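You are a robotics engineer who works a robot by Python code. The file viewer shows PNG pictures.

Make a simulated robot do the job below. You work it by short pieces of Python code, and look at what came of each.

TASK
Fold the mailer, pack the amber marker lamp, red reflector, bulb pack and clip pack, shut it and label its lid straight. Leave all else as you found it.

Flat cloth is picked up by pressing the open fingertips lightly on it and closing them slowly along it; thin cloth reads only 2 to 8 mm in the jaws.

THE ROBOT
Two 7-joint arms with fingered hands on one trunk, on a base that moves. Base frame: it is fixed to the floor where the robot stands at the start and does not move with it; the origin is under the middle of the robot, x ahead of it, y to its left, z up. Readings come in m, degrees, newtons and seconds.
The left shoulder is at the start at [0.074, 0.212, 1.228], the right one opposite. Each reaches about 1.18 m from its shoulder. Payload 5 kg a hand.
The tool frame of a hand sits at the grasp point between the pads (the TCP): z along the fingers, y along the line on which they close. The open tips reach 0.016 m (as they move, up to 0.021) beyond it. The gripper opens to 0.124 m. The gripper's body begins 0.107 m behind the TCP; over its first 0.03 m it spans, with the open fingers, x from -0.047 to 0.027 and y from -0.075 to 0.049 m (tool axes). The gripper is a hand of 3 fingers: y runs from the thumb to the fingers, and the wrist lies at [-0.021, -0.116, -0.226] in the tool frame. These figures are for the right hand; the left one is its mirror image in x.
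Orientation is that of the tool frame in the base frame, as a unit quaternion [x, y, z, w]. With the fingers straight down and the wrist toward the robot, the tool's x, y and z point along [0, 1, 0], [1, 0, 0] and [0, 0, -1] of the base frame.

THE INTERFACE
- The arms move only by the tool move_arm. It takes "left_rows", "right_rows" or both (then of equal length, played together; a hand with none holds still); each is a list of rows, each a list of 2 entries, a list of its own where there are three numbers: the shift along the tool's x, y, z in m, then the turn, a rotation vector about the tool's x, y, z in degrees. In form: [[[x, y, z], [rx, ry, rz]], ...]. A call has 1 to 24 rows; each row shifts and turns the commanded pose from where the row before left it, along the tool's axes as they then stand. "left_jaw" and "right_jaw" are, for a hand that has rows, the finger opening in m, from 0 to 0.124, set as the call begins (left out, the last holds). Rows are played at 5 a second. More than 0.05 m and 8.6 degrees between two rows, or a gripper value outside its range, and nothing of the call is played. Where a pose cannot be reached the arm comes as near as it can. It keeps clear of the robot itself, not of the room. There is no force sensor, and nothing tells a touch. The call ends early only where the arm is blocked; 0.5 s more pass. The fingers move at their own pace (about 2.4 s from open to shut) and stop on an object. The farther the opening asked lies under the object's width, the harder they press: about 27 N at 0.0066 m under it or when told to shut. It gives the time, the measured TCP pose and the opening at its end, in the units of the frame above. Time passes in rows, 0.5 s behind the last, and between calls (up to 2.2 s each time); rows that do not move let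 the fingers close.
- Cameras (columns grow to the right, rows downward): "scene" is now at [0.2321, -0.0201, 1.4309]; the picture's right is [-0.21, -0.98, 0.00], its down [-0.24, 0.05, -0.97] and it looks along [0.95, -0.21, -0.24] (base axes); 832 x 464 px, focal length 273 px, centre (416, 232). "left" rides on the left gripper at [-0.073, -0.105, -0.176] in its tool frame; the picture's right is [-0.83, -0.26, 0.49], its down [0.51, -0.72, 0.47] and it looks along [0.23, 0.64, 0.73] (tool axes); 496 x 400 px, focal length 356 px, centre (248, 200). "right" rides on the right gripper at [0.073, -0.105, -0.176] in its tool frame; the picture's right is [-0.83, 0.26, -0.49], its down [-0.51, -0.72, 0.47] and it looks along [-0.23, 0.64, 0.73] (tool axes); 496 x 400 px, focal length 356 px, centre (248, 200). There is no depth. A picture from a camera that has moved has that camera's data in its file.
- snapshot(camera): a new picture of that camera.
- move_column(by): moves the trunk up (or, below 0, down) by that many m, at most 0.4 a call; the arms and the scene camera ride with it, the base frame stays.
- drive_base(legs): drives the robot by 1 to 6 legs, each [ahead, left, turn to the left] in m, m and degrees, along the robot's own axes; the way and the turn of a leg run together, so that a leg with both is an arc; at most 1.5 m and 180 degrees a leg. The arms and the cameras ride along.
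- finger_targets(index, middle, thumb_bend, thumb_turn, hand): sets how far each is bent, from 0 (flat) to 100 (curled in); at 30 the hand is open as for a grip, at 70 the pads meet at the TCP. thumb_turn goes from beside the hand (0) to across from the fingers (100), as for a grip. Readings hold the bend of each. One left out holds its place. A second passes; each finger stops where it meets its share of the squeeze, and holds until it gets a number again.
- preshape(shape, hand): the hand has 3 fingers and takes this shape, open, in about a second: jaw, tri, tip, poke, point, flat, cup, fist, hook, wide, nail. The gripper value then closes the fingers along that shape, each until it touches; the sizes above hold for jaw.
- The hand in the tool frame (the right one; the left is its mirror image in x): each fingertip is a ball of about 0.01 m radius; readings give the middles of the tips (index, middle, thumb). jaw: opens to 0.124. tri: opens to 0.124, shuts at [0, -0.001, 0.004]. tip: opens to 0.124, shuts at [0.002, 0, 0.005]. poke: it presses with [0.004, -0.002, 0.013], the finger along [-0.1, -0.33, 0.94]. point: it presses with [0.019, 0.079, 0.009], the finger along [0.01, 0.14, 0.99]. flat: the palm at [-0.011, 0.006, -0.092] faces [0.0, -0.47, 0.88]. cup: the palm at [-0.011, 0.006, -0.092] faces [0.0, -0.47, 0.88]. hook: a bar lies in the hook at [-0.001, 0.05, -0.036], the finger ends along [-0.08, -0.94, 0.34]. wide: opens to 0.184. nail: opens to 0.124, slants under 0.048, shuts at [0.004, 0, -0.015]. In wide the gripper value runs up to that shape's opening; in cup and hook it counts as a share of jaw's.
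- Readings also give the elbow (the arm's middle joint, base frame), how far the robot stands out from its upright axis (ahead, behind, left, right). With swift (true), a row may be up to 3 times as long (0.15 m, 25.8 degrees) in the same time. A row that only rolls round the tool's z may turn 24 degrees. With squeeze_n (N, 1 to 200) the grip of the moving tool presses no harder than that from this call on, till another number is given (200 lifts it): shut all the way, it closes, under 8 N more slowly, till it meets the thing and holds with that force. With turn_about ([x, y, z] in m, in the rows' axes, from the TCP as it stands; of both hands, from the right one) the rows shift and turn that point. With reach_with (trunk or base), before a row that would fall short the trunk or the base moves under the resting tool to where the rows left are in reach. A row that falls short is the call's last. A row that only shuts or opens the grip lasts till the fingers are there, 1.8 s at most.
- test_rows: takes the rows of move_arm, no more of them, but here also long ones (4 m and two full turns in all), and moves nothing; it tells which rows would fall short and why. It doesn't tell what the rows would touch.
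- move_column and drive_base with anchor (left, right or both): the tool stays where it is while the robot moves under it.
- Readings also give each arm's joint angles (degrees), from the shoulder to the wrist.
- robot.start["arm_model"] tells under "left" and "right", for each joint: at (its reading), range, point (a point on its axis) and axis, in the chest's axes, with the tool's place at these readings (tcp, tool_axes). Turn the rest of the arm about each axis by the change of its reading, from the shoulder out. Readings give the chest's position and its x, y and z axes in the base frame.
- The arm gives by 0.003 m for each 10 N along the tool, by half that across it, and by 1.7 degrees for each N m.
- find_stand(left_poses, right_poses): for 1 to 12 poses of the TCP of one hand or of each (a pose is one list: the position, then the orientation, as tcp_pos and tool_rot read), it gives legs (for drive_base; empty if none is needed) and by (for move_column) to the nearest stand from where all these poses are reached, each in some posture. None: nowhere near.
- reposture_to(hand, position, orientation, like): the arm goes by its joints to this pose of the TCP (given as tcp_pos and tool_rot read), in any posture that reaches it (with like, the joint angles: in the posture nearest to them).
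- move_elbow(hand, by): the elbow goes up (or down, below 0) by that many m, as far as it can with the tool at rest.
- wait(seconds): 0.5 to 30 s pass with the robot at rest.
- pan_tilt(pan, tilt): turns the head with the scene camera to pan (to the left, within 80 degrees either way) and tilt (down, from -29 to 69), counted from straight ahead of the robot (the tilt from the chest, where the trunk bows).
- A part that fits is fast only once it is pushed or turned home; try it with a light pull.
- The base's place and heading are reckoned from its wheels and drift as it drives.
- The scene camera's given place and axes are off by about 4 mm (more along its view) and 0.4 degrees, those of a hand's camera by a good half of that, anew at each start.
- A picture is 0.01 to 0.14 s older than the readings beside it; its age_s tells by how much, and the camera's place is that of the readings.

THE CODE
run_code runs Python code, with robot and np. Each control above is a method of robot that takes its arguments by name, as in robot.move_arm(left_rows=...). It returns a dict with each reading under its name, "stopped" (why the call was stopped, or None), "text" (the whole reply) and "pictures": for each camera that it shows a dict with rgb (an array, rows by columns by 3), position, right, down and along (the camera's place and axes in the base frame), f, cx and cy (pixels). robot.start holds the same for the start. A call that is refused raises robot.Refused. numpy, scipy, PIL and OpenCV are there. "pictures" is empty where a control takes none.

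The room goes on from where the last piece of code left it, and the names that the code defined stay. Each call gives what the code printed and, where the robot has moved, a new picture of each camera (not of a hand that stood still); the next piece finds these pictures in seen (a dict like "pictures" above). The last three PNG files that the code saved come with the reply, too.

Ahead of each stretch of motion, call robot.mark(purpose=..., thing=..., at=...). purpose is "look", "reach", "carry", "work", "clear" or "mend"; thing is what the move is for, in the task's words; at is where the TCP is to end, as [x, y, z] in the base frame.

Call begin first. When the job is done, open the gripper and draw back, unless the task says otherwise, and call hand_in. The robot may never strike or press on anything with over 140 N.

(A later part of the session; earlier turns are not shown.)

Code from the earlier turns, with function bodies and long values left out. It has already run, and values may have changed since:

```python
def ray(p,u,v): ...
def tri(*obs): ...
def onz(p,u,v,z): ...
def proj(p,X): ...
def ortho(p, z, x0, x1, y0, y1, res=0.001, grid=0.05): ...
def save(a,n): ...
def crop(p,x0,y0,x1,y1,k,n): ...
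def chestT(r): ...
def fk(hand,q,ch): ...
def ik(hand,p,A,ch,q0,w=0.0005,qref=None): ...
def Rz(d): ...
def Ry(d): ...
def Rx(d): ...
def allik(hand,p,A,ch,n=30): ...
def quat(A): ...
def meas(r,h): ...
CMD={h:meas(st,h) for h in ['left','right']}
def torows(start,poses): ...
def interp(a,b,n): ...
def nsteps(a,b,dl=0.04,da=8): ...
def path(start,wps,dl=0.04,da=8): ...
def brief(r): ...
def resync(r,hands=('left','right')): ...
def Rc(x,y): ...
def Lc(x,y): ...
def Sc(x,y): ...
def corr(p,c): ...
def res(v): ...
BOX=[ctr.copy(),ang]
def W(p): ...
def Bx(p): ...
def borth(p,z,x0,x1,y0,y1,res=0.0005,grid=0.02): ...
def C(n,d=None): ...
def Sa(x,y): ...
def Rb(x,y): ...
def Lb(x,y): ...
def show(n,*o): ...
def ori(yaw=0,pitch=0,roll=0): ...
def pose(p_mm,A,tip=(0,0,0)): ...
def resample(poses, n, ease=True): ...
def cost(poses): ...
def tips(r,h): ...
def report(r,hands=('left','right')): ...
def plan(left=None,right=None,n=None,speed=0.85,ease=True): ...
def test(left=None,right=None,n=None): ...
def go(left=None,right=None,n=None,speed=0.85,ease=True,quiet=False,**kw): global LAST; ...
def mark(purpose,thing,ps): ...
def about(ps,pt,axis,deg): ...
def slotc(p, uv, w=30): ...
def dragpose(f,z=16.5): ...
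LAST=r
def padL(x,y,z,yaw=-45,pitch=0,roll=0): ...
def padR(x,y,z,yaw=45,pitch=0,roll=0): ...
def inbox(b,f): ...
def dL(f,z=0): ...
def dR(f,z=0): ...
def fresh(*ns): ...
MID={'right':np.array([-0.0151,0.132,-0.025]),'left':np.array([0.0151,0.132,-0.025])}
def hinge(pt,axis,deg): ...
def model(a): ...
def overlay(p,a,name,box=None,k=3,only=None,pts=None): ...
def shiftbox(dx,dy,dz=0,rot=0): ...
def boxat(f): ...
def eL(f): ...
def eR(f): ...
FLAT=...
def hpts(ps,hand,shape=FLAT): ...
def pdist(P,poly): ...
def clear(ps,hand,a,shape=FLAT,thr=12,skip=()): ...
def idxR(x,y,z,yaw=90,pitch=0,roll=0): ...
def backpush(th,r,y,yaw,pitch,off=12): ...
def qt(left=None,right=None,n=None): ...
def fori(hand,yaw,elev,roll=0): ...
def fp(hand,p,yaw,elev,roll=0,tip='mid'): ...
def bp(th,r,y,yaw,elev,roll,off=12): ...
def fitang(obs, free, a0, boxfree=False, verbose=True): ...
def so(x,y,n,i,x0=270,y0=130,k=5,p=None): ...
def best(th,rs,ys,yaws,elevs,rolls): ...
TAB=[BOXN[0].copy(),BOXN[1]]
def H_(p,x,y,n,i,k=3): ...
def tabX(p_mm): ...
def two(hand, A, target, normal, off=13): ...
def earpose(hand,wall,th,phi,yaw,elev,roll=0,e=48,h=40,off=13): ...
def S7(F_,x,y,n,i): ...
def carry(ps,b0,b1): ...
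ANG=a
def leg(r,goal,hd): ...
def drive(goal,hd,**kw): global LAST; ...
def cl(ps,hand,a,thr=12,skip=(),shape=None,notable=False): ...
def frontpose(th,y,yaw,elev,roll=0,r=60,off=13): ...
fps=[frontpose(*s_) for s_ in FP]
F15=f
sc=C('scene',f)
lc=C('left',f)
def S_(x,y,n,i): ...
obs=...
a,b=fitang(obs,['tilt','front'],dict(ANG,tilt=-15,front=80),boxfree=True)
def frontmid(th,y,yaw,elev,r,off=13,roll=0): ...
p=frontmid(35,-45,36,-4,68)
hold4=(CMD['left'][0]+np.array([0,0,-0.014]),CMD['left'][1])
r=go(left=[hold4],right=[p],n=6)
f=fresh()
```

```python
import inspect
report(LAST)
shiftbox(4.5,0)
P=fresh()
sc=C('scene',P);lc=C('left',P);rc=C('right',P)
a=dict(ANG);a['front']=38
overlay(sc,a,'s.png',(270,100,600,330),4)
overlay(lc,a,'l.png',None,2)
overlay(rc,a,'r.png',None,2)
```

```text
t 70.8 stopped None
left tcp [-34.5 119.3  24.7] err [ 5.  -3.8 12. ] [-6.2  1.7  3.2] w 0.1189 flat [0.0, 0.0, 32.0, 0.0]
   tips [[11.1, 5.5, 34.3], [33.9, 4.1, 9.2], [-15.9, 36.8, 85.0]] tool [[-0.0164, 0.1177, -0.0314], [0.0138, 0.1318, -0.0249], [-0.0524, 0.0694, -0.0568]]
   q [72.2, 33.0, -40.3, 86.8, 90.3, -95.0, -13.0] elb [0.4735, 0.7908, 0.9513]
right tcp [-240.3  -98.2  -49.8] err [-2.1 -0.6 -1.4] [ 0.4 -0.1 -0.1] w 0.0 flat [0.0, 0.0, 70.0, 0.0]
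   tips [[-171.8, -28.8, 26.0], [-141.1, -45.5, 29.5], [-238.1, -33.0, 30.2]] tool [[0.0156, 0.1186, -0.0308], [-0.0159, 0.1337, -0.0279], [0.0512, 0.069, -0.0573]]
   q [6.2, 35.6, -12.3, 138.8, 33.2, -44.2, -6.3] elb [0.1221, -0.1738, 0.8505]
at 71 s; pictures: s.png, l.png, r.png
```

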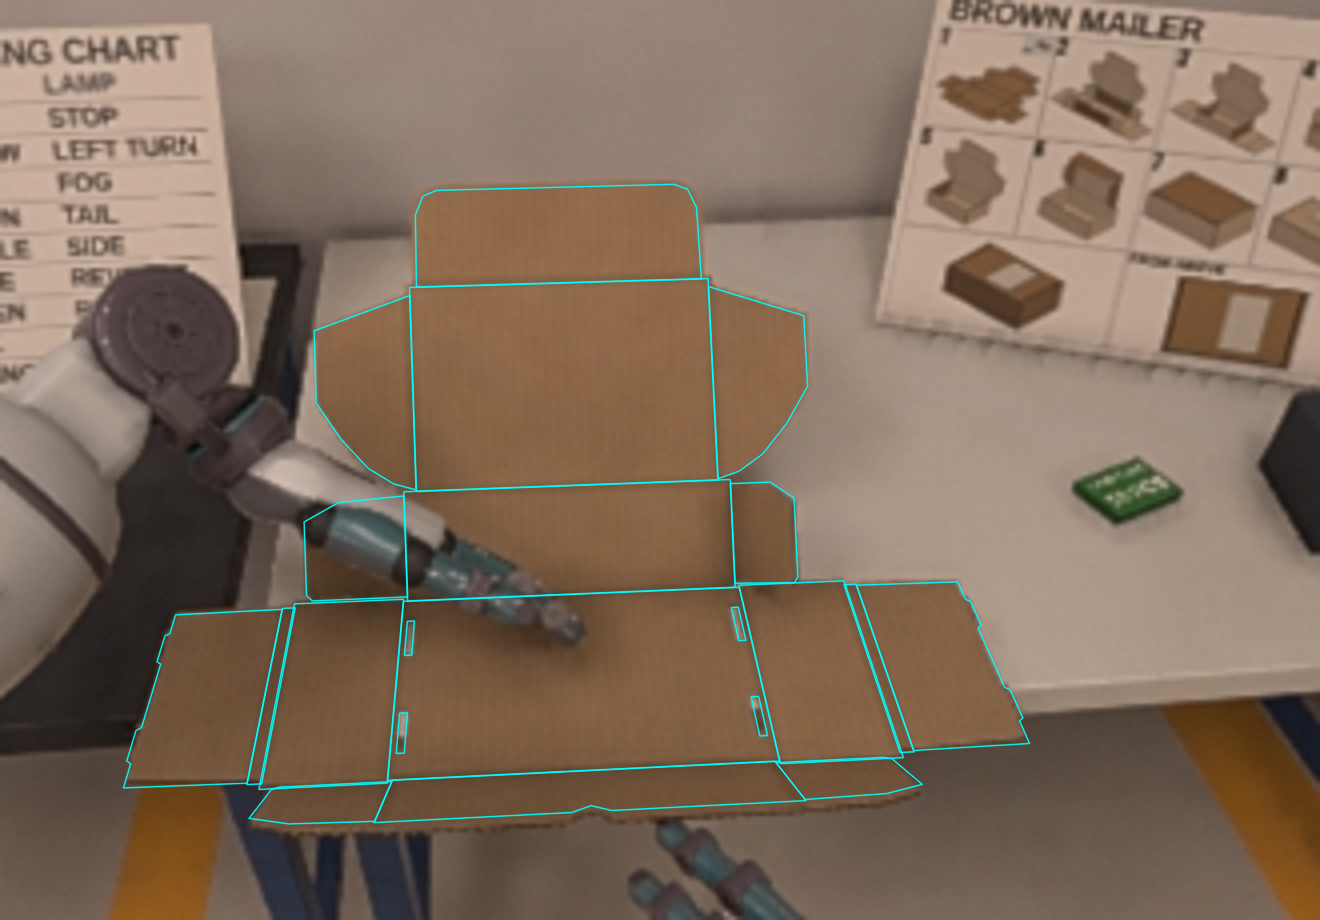

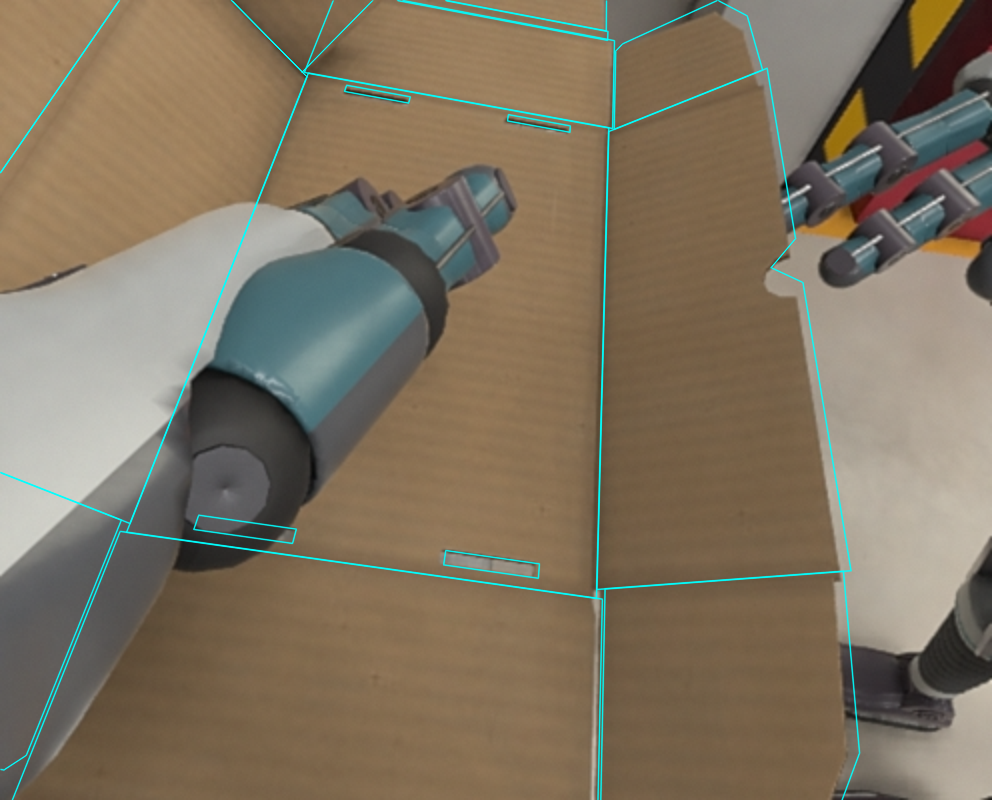

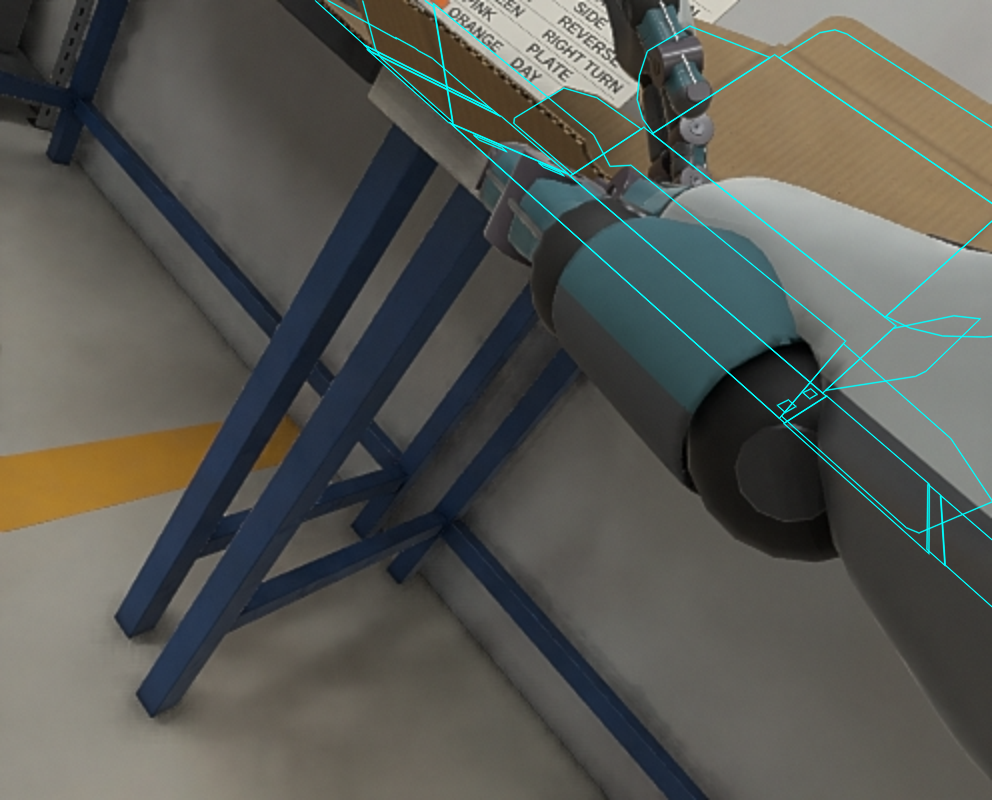

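```python
ths=[50,65,80,95,110,125,140,155,165,173]
def fpath(th):
    s=np.clip((th-38)/(173-38),0,1)
    return frontmid(th,-45,36+14*s,-4-28*s**1.3,69-7*s)
path=[fpath(t) for t in ths]
print(qt(right=path))
for t,p in zip(ths,path):
    a=dict(ANG);a['front']=t
    print(t,(Bx(p[0]+p[1]@MID['right'])*1000).round(),cl(p,'right',a),'| L',cl(meas(LAST,'left'),'left',a,skip=('base',),notable=True))
print(FLAT)
```

```text
(6, 'ok')
50 [-131.  -45.   44.] [(3, 'mid', 'front')] | L []
65 [-117.  -45.   56.] [(3, 'mid', 'front')] | L []
80 [-101.  -45.   64.] [(3, 'mid', 'front')] | L []
95 [-84. -45.  67.] [(3, 'mid', 'front')] | L []
110 [-67. -45.  66.] [(3, 'mid', 'front')] | L []
125 [-51. -45.  60.] [(3, 'mid', 'front')] | L []
140 [-37. -45.  51.] [(3, 'mid', 'front')] | L []
155 [-25. -45.  38.] [(3, 'mid', 'front')] | L [(3, 'idx', 'front')]
165 [-20. -45.  29.] [(3, 'mid', 'front')] | L [(6, 'idx', 'front')]
173 [-17. -45.  20.] [(3, 'mid', 'front'), (10, 'mid', 'base')] | L []
{'mid': ([-0.015, 0.132, -0.025], [-0.014, 0.048, -0.07], 0.01, 0.012), 'idx': ([0.016, 0.1185, -0.0296], [0.012, 0.042, -0.071], 0.01, 0.012), 'thumb': ([0.051, 0.069, -0.057], [0.025, -0.035, -0.112], 0.012, 0.021), 'palmA': ([-0.017, 0.04, -0.075], [-0.019, -0.055, -0.15], 0.017, 0.022), 'palmB': ([0.012, 0.035, -0.078], [0.0, -0.055, -0.15], 0.016, 0.022), 'wrist': ([-0.021, -0.075, -0.172], [-0.021, -0.116, -0.226], 0.042, 0.058), 'cam': ([0.075, -0.108, -0.18], [0.078, -0.118, -0.192], 0.02, 0.02)}
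at 71 s; pictures: scene
```

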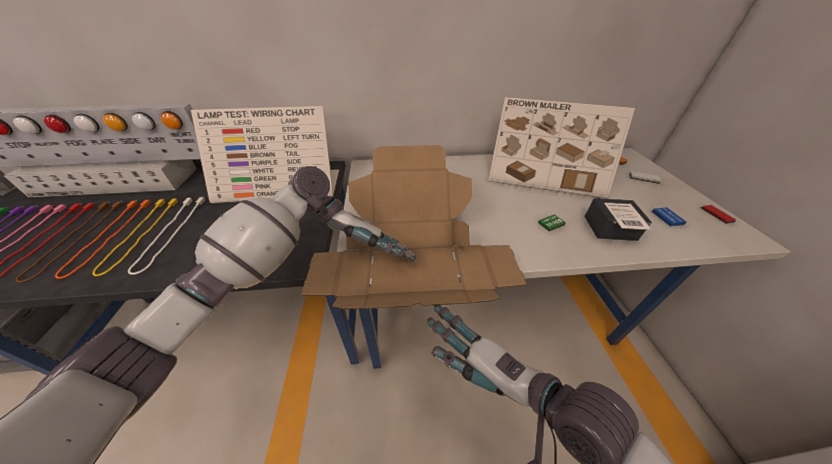

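```python
path=[fpath(t) for t in (48,60,72,84,96,108,120)]
mark('work','mailer front wall',fpath(173))
r=go(right=path,n=8)
report(r,['left'])
P=fresh();sc=C('scene',P);lc=C('left',P);rc=C('right',P)
a=dict(ANG);a['front']=118
overlay(sc,a,'s.png',(270,100,600,330),4)
overlay(lc,a,'l.png',None,2)
```

```text
rows 8
t 72.8 stopped None
right tcp [-158.4 -122.4   17.8] err [-2.   0.2  1.6] [-0.6 -0.2 -0.4] w 0.0 flat [0.0, 0.0, 70.0, 0.0]
   tips [[-90.5, -32.6, 68.7], [-58.0, -43.2, 67.8], [-153.6, -45.0, 86.0]] tool [[0.0156, 0.1186, -0.0308], [-0.0148, 0.1338, -0.0271], [0.0512, 0.069, -0.0573]]
   q [35.3, 41.2, -18.7, 132.3, 50.4, -69.2, -4.4] elb [0.3178, -0.1918, 0.8699]
t 72.8 stopped None
left tcp [-39.4 119.2  24.7] err [ 4.6 -3.8 12. ] [-6.2  1.8  3.5] w 0.1189 flat [0.0, 0.0, 32.0, 0.0]
   tips [[5.8, 5.3, 34.8], [27.7, 5.3, 8.5], [-21.2, 36.9, 85.3]] tool [[-0.0164, 0.1177, -0.0314], [0.0144, 0.1303, -0.0234], [-0.0524, 0.0694, -0.0568]]
   q [72.1, 33.0, -40.2, 86.8, 90.3, -94.9, -13.2] elb [0.4733, 0.7932, 0.9513]
at 73 s; pictures: scene, right, s.png, l.png
```

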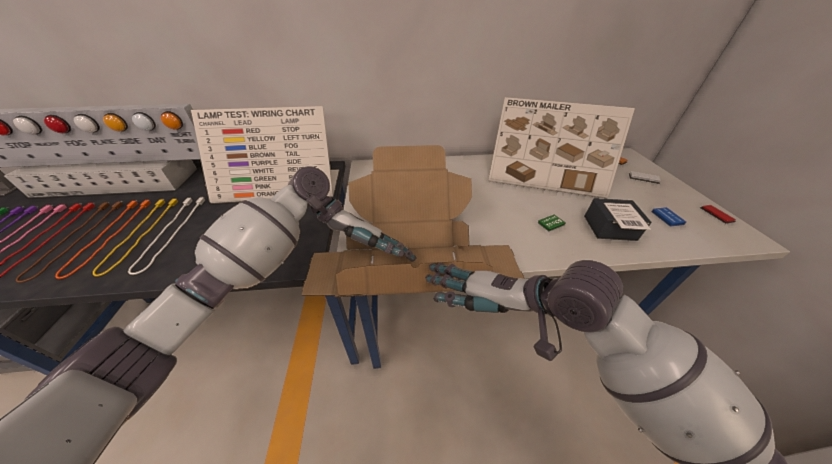

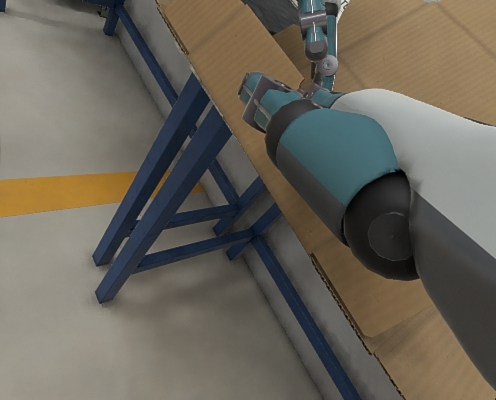

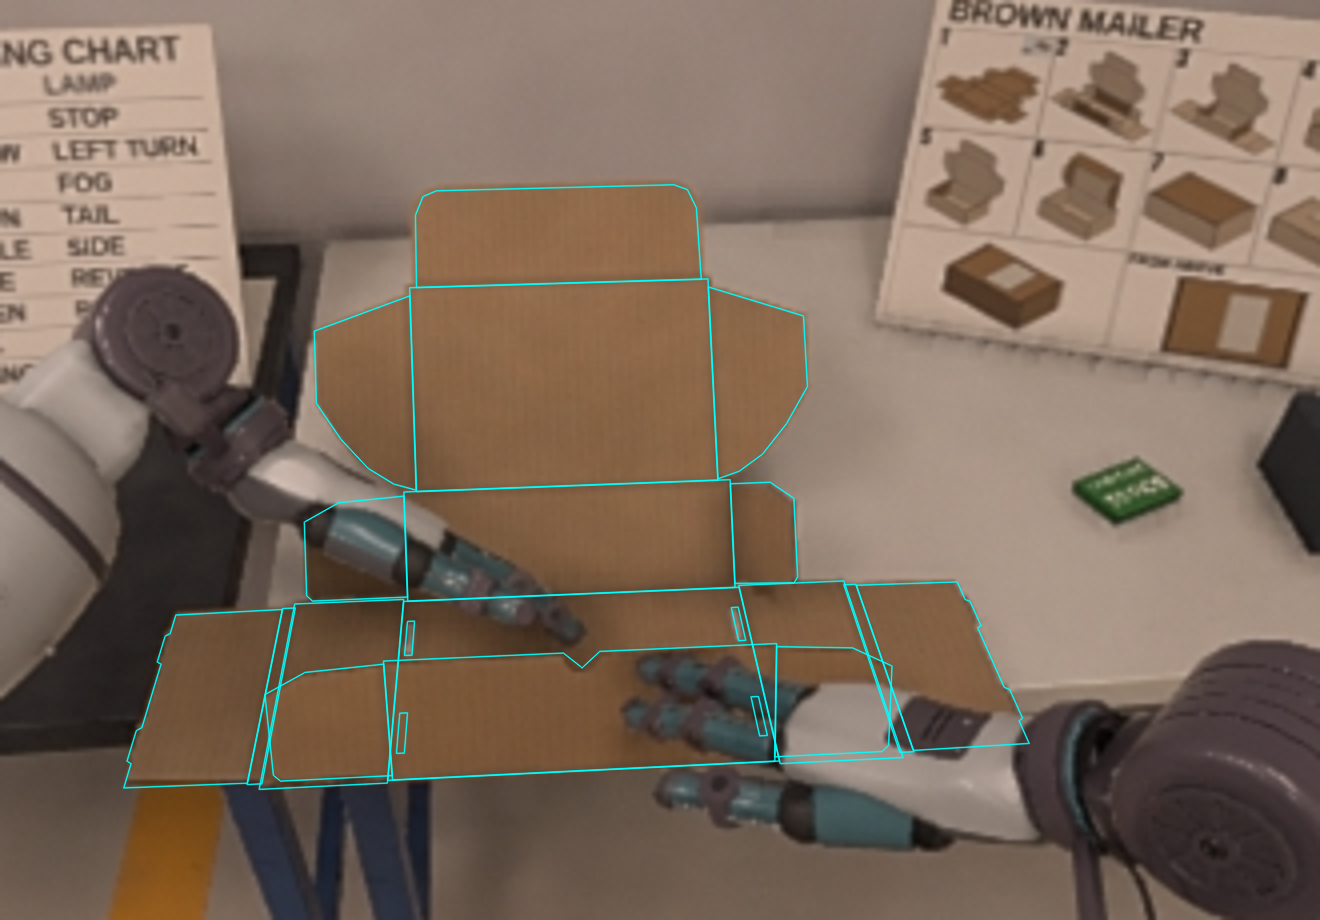

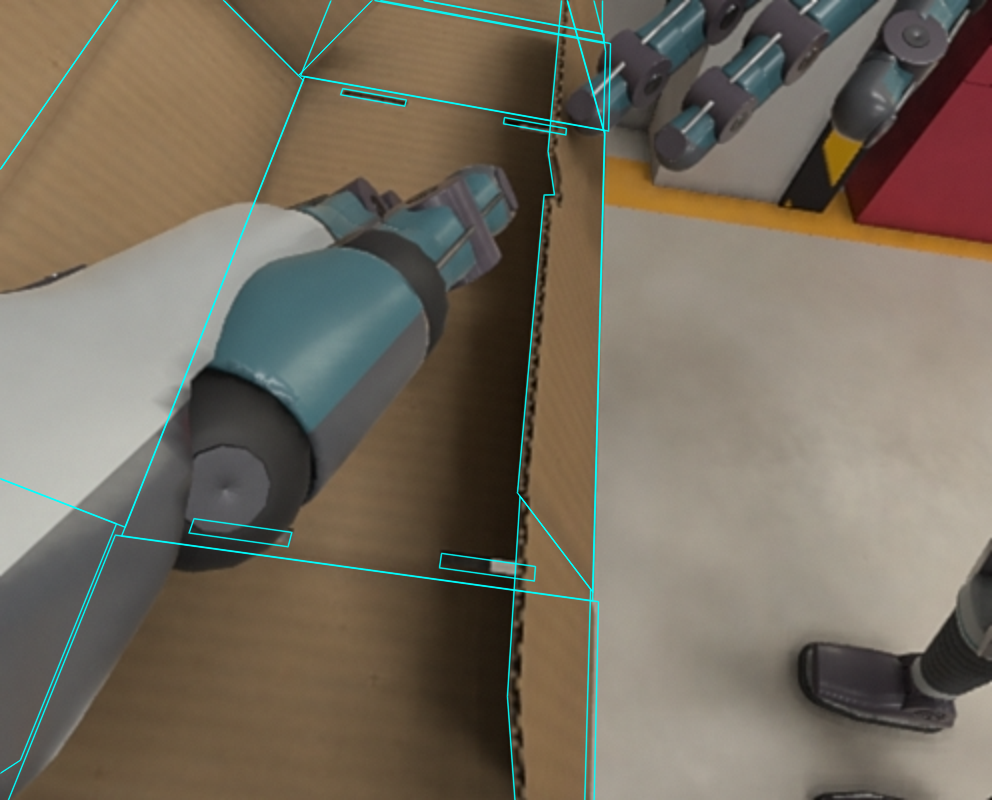

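```python
path=[fpath(t) for t in (132,144,156,167,177)]
r=go(right=path,n=6)
report(r,['left'])
P=fresh();sc=C('scene',P);lc=C('left',P);rc=C('right',P)
a=dict(ANG);a['front']=173
overlay(sc,a,'s.png',(270,100,600,330),4)
overlay(lc,a,'l.png',None,2)
overlay(rc,a,'r.png',None,2)
```

```text
rows 6
t 74.5 stopped None
right tcp [-116.8 -134.6   11.8] err [-3.7  2.8 11.5] [-5.6 -1.5 -1.2] w 0.0 flat [0.0, 0.0, 70.0, 0.0]
   tips [[-55.9, -32.6, 45.7], [-24.9, -35.1, 47.4], [-115.7, -49.2, 69.8]] tool [[0.0156, 0.1186, -0.0308], [-0.0102, 0.1361, -0.0313], [0.0512, 0.069, -0.0573]]
   q [47.0, 40.2, -24.9, 123.2, 55.9, -77.3, -10.8] elb [0.3894, -0.1781, 0.8847]
t 74.5 stopped None
left tcp [-39.7 118.4  27.1] err [ 4.3 -4.7 14.4] [-6.8  1.9  2.8] w 0.1189 flat [0.0, 0.0, 32.0, 0.0]
   tips [[7.0, 5.1, 37.3], [32.4, 6.4, 9.5], [-20.7, 36.2, 87.7]] tool [[-0.0164, 0.1177, -0.0314], [0.0181, 0.1309, -0.024], [-0.0524, 0.0694, -0.0568]]
   q [72.0, 33.2, -40.1, 87.1, 90.0, -94.5, -12.7] elb [0.4706, 0.793, 0.952]
at 75 s; pictures: scene, right, s.png, l.png, r.png
```

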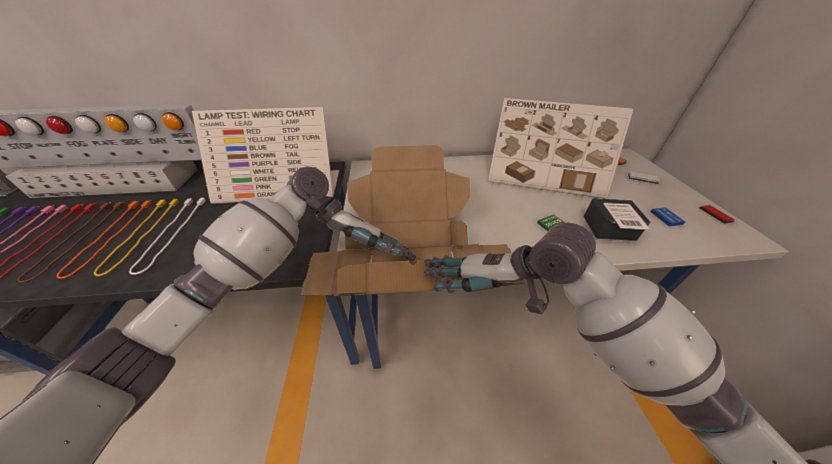

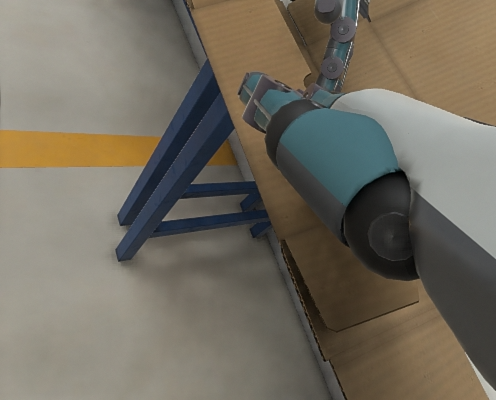

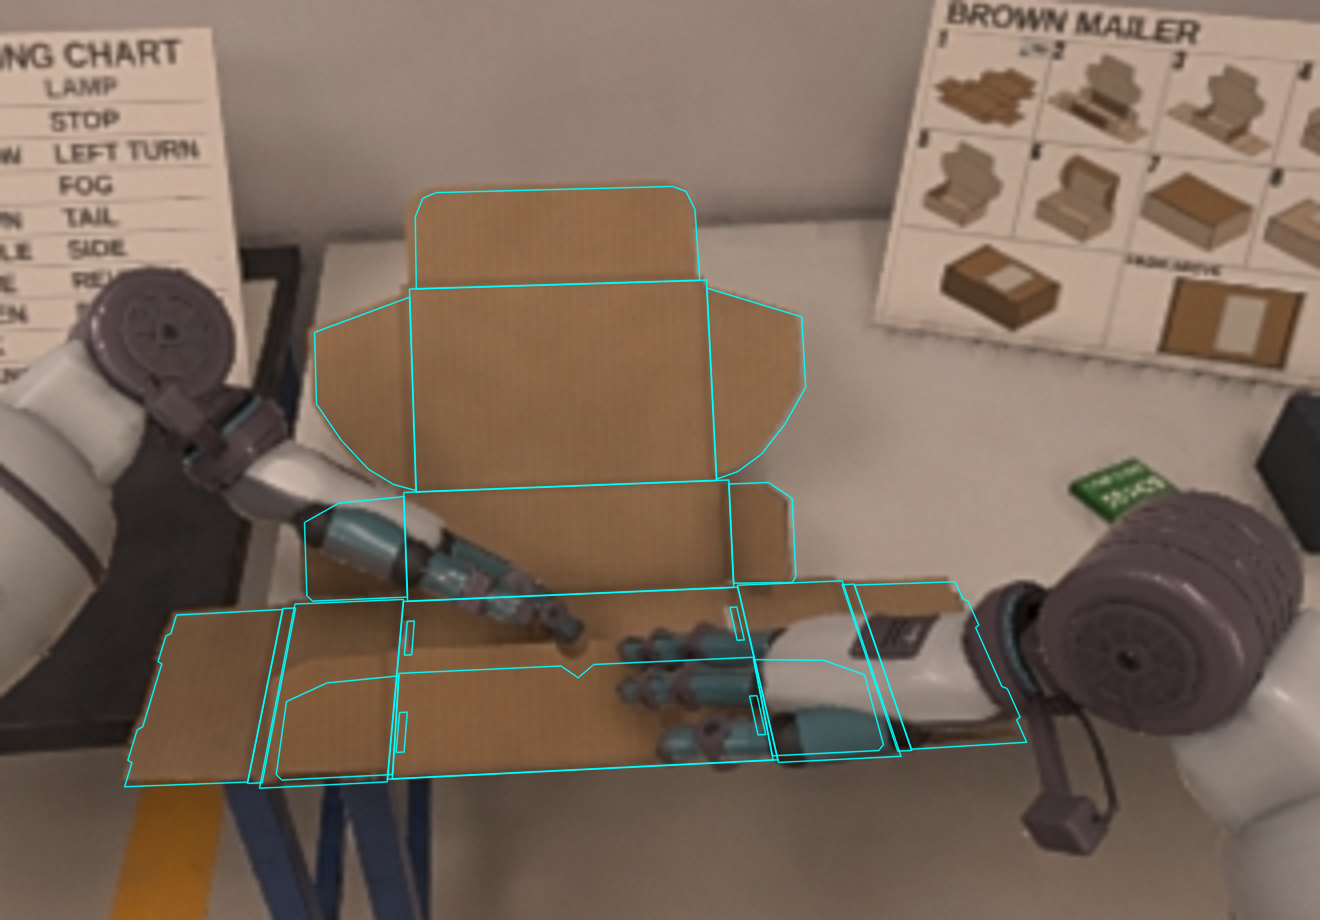

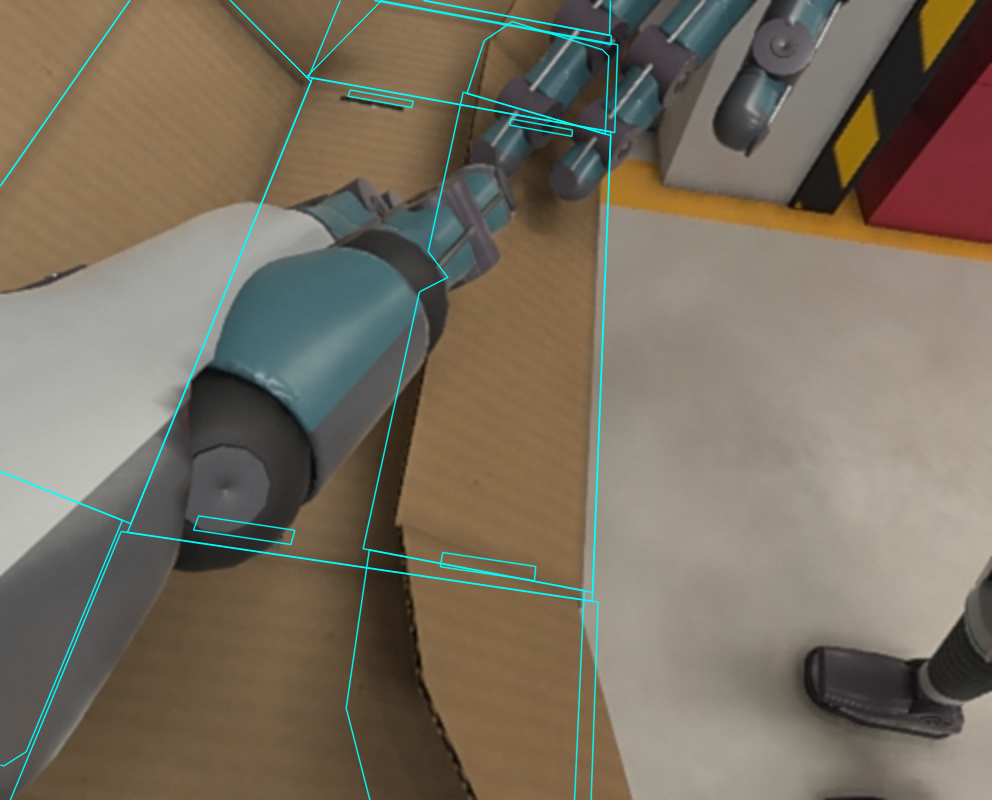

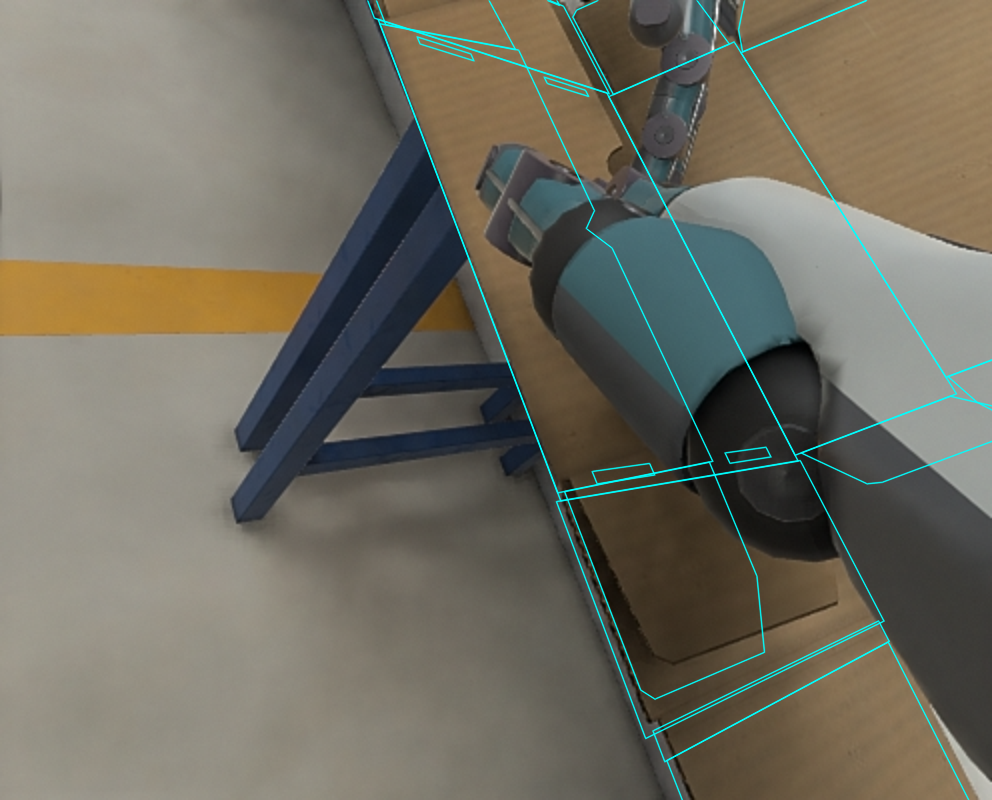

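```python
a=dict(ANG);a['front']=146
overlay(lc,a,'l.png',None,3,only=('front','eFL','eFR','base','slotBR'))
overlay(rc,a,'r.png',(150,0,496,400),3,only=('front','eFL','eFR','base','oR'))
print(cl(meas(LAST,'left'),'left',a,thr=30,skip=('base',),notable=True))
print(cl(meas(LAST,'right'),'right',a,thr=30,skip=('base',),notable=True))
print(LAST['text'])
```

```text
[(9, 'idx', 'front')]
[(-6, 'mid', 'front'), (15, 'idx', 'front')]
time_s: 74.5
left_tcp_pos: [0.7717, 0.4801, 0.8476]
left_tool_rot: [0.914, 0.26, -0.311, -0.024]
left_width: 0.1189
left_shape: flat
left_bend: [0.0, 0.0, 32.0, 0.0]
left_fingertips: [[-0.0164, 0.1177, -0.0314], [0.0181, 0.1309, -0.024], [-0.0524, 0.0694, -0.0568]]
left_joint angles: [72.0, 33.2, -40.1, 87.1, 90.0, -94.5, -12.7]
left_elbow: [0.4706, 0.793, 0.952]
right_tcp_pos: [0.729, 0.2191, 0.8323]
right_tool_rot: [0.268, 0.963, 0.011, 0.016]
right_width: 0.0
right_shape: flat
right_bend: [0.0, 0.0, 70.0, 0.0]
right_fingertips: [[0.0156, 0.1186, -0.0308], [-0.0102, 0.1361, -0.0313], [0.0512, 0.069, -0.0573]]
right_joint angles: [47.0, 40.2, -24.9, 123.2, 55.9, -77.3, -10.8]
right_elbow: [0.3894, -0.1781, 0.8847]
right joints allow a turn about the tool's z of: [80.0, -190.0]
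trunk travel left (down, up): [-0.423, 0.141]
robot x, y, heading: [0.124, 0.3144, 4.5]
stands out: [0.82, 0.266, 0.55, 0.604]
chest position: [0.1763, 0.3144, 1.2382]
chest axes: [[0.8825, 0.0664, -0.4655], [-0.0745, 0.9972, 0.0011], [0.4643, 0.0337, 0.885]]
head pan, tilt: [0.1, 42.1]
at 75 s; pictures: l.png, r.png
```

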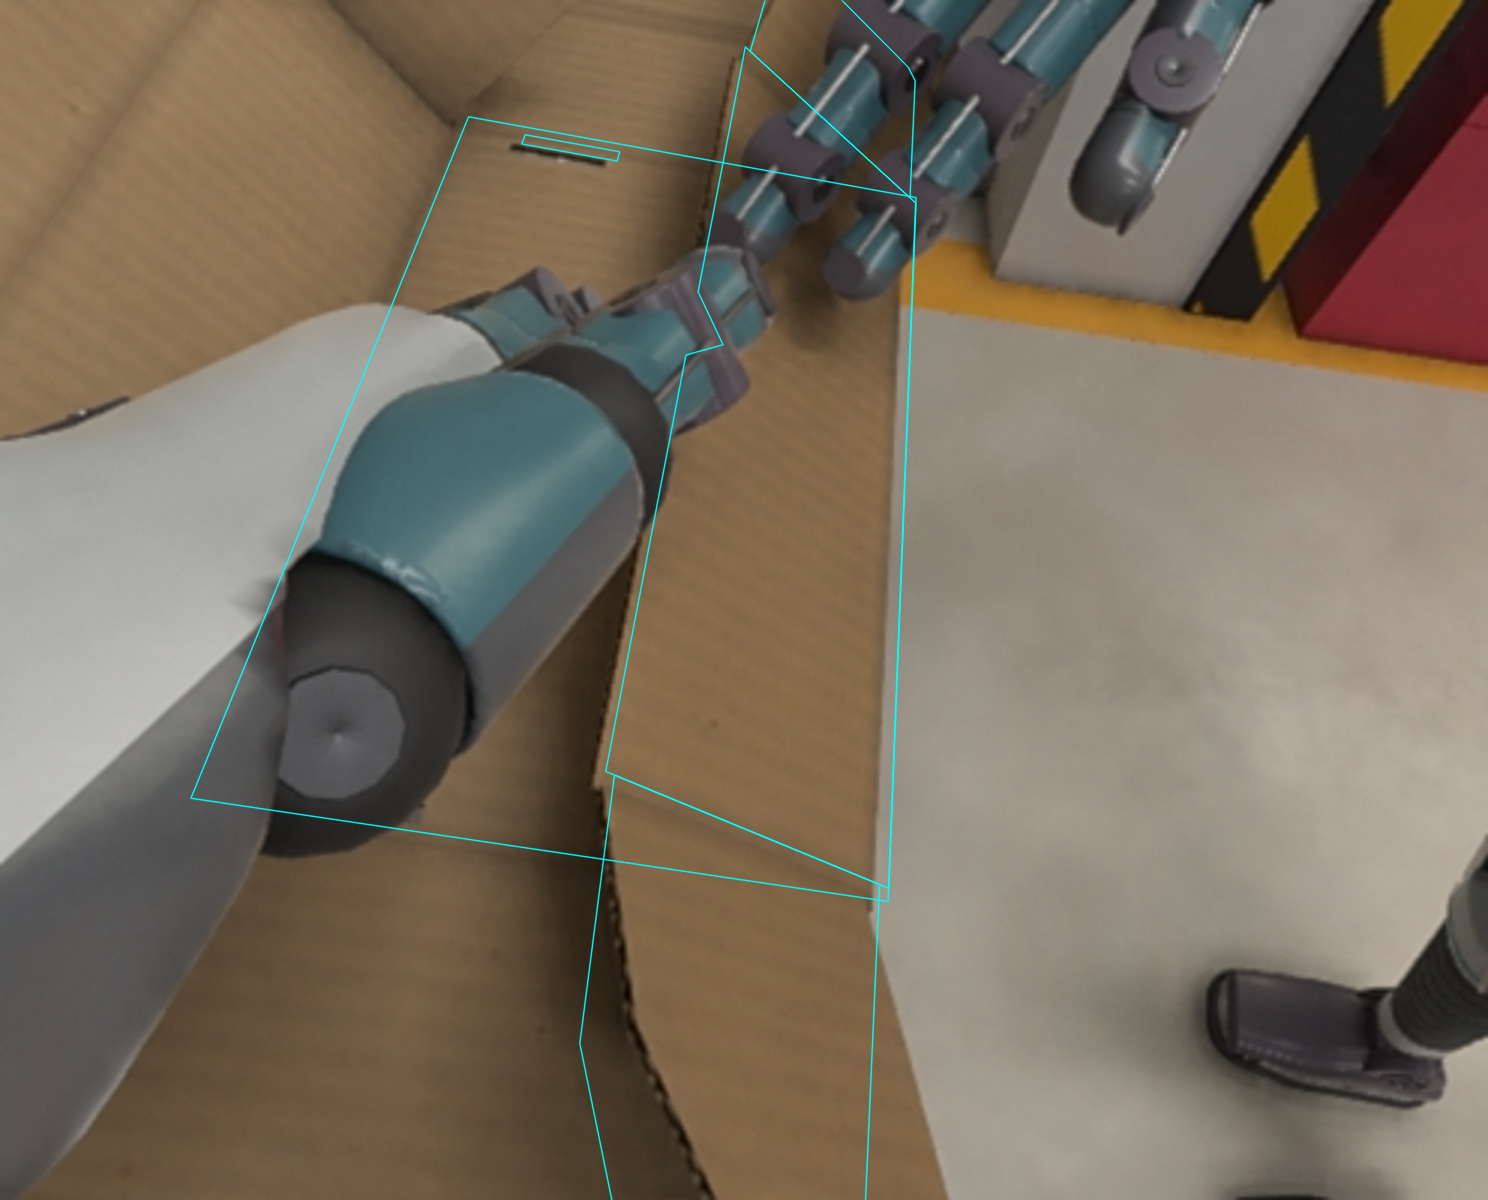

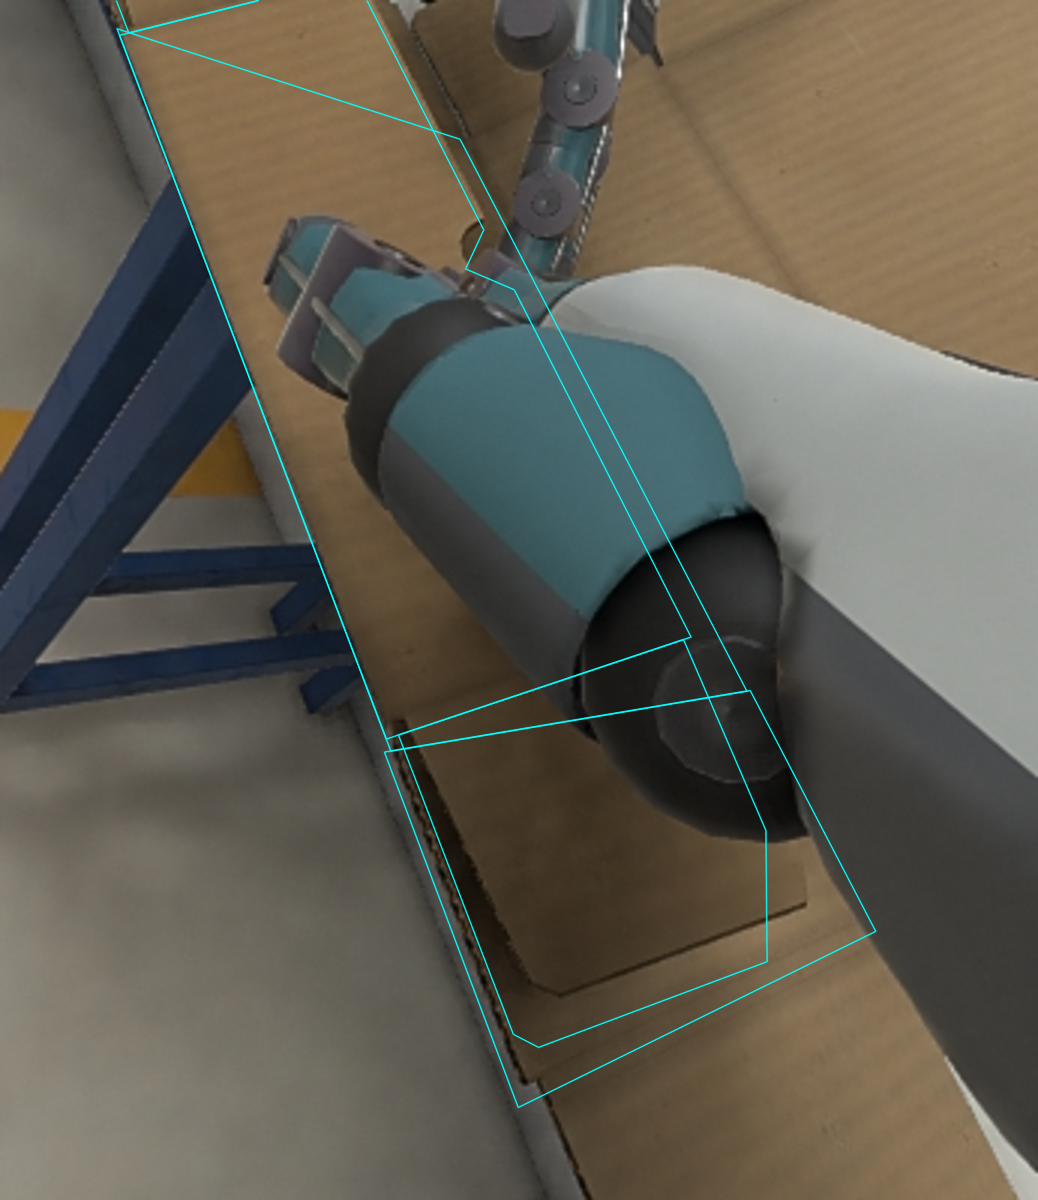

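```python
path=[fpath(t) for t in (150,130,110,90)]+[frontmid(70,-70,40,-8,62,off=22)]
mark('clear','mailer front wall',path[-1])
r=go(right=path,n=8)
report(r,['left'])
P=fresh();sc=C('scene',P);lc=C('left',P);rc=C('right',P)
a=dict(ANG);a['front']=72
overlay(sc,a,'s.png',(270,100,600,330),4)
overlay(lc,a,'l.png',None,3)
overlay(rc,a,'r.png',None,2)
```

```text
rows 8
t 77.4 stopped None
right tcp [-218.  -131.4  -17.5] err [-1.1  1.1  0.6] [-0.  -0.2 -0. ] w 0.0 flat [0.0, 0.0, 70.0, 0.0]
   tips [[-150.9, -54.6, 52.1], [-120.8, -69.5, 50.2], [-216.5, -63.0, 59.8]] tool [[0.0156, 0.1186, -0.0308], [-0.0152, 0.1306, -0.0242], [0.0512, 0.069, -0.0573]]
   q [13.9, 43.0, -10.4, 137.9, 44.5, -49.6, -6.4] elb [0.1871, -0.219, 0.8738]
t 77.4 stopped None
left tcp [-37.2 120.7  24.7] err [ 6.8 -2.3 12. ] [-6.6  1.7  2.7] w 0.1189 flat [0.0, 0.0, 32.0, 0.0]
   tips [[9.6, 7.5, 34.5], [32.2, 8.3, 8.1], [-17.9, 38.5, 85.1]] tool [[-0.0164, 0.1177, -0.0314], [0.0151, 0.1302, -0.0236], [-0.0524, 0.0694, -0.0568]]
   q [72.1, 33.3, -40.0, 87.2, 90.1, -94.6, -12.5] elb [0.4717, 0.7923, 0.949]
at 77 s; pictures: scene, right, s.png, l.png, r.png
```

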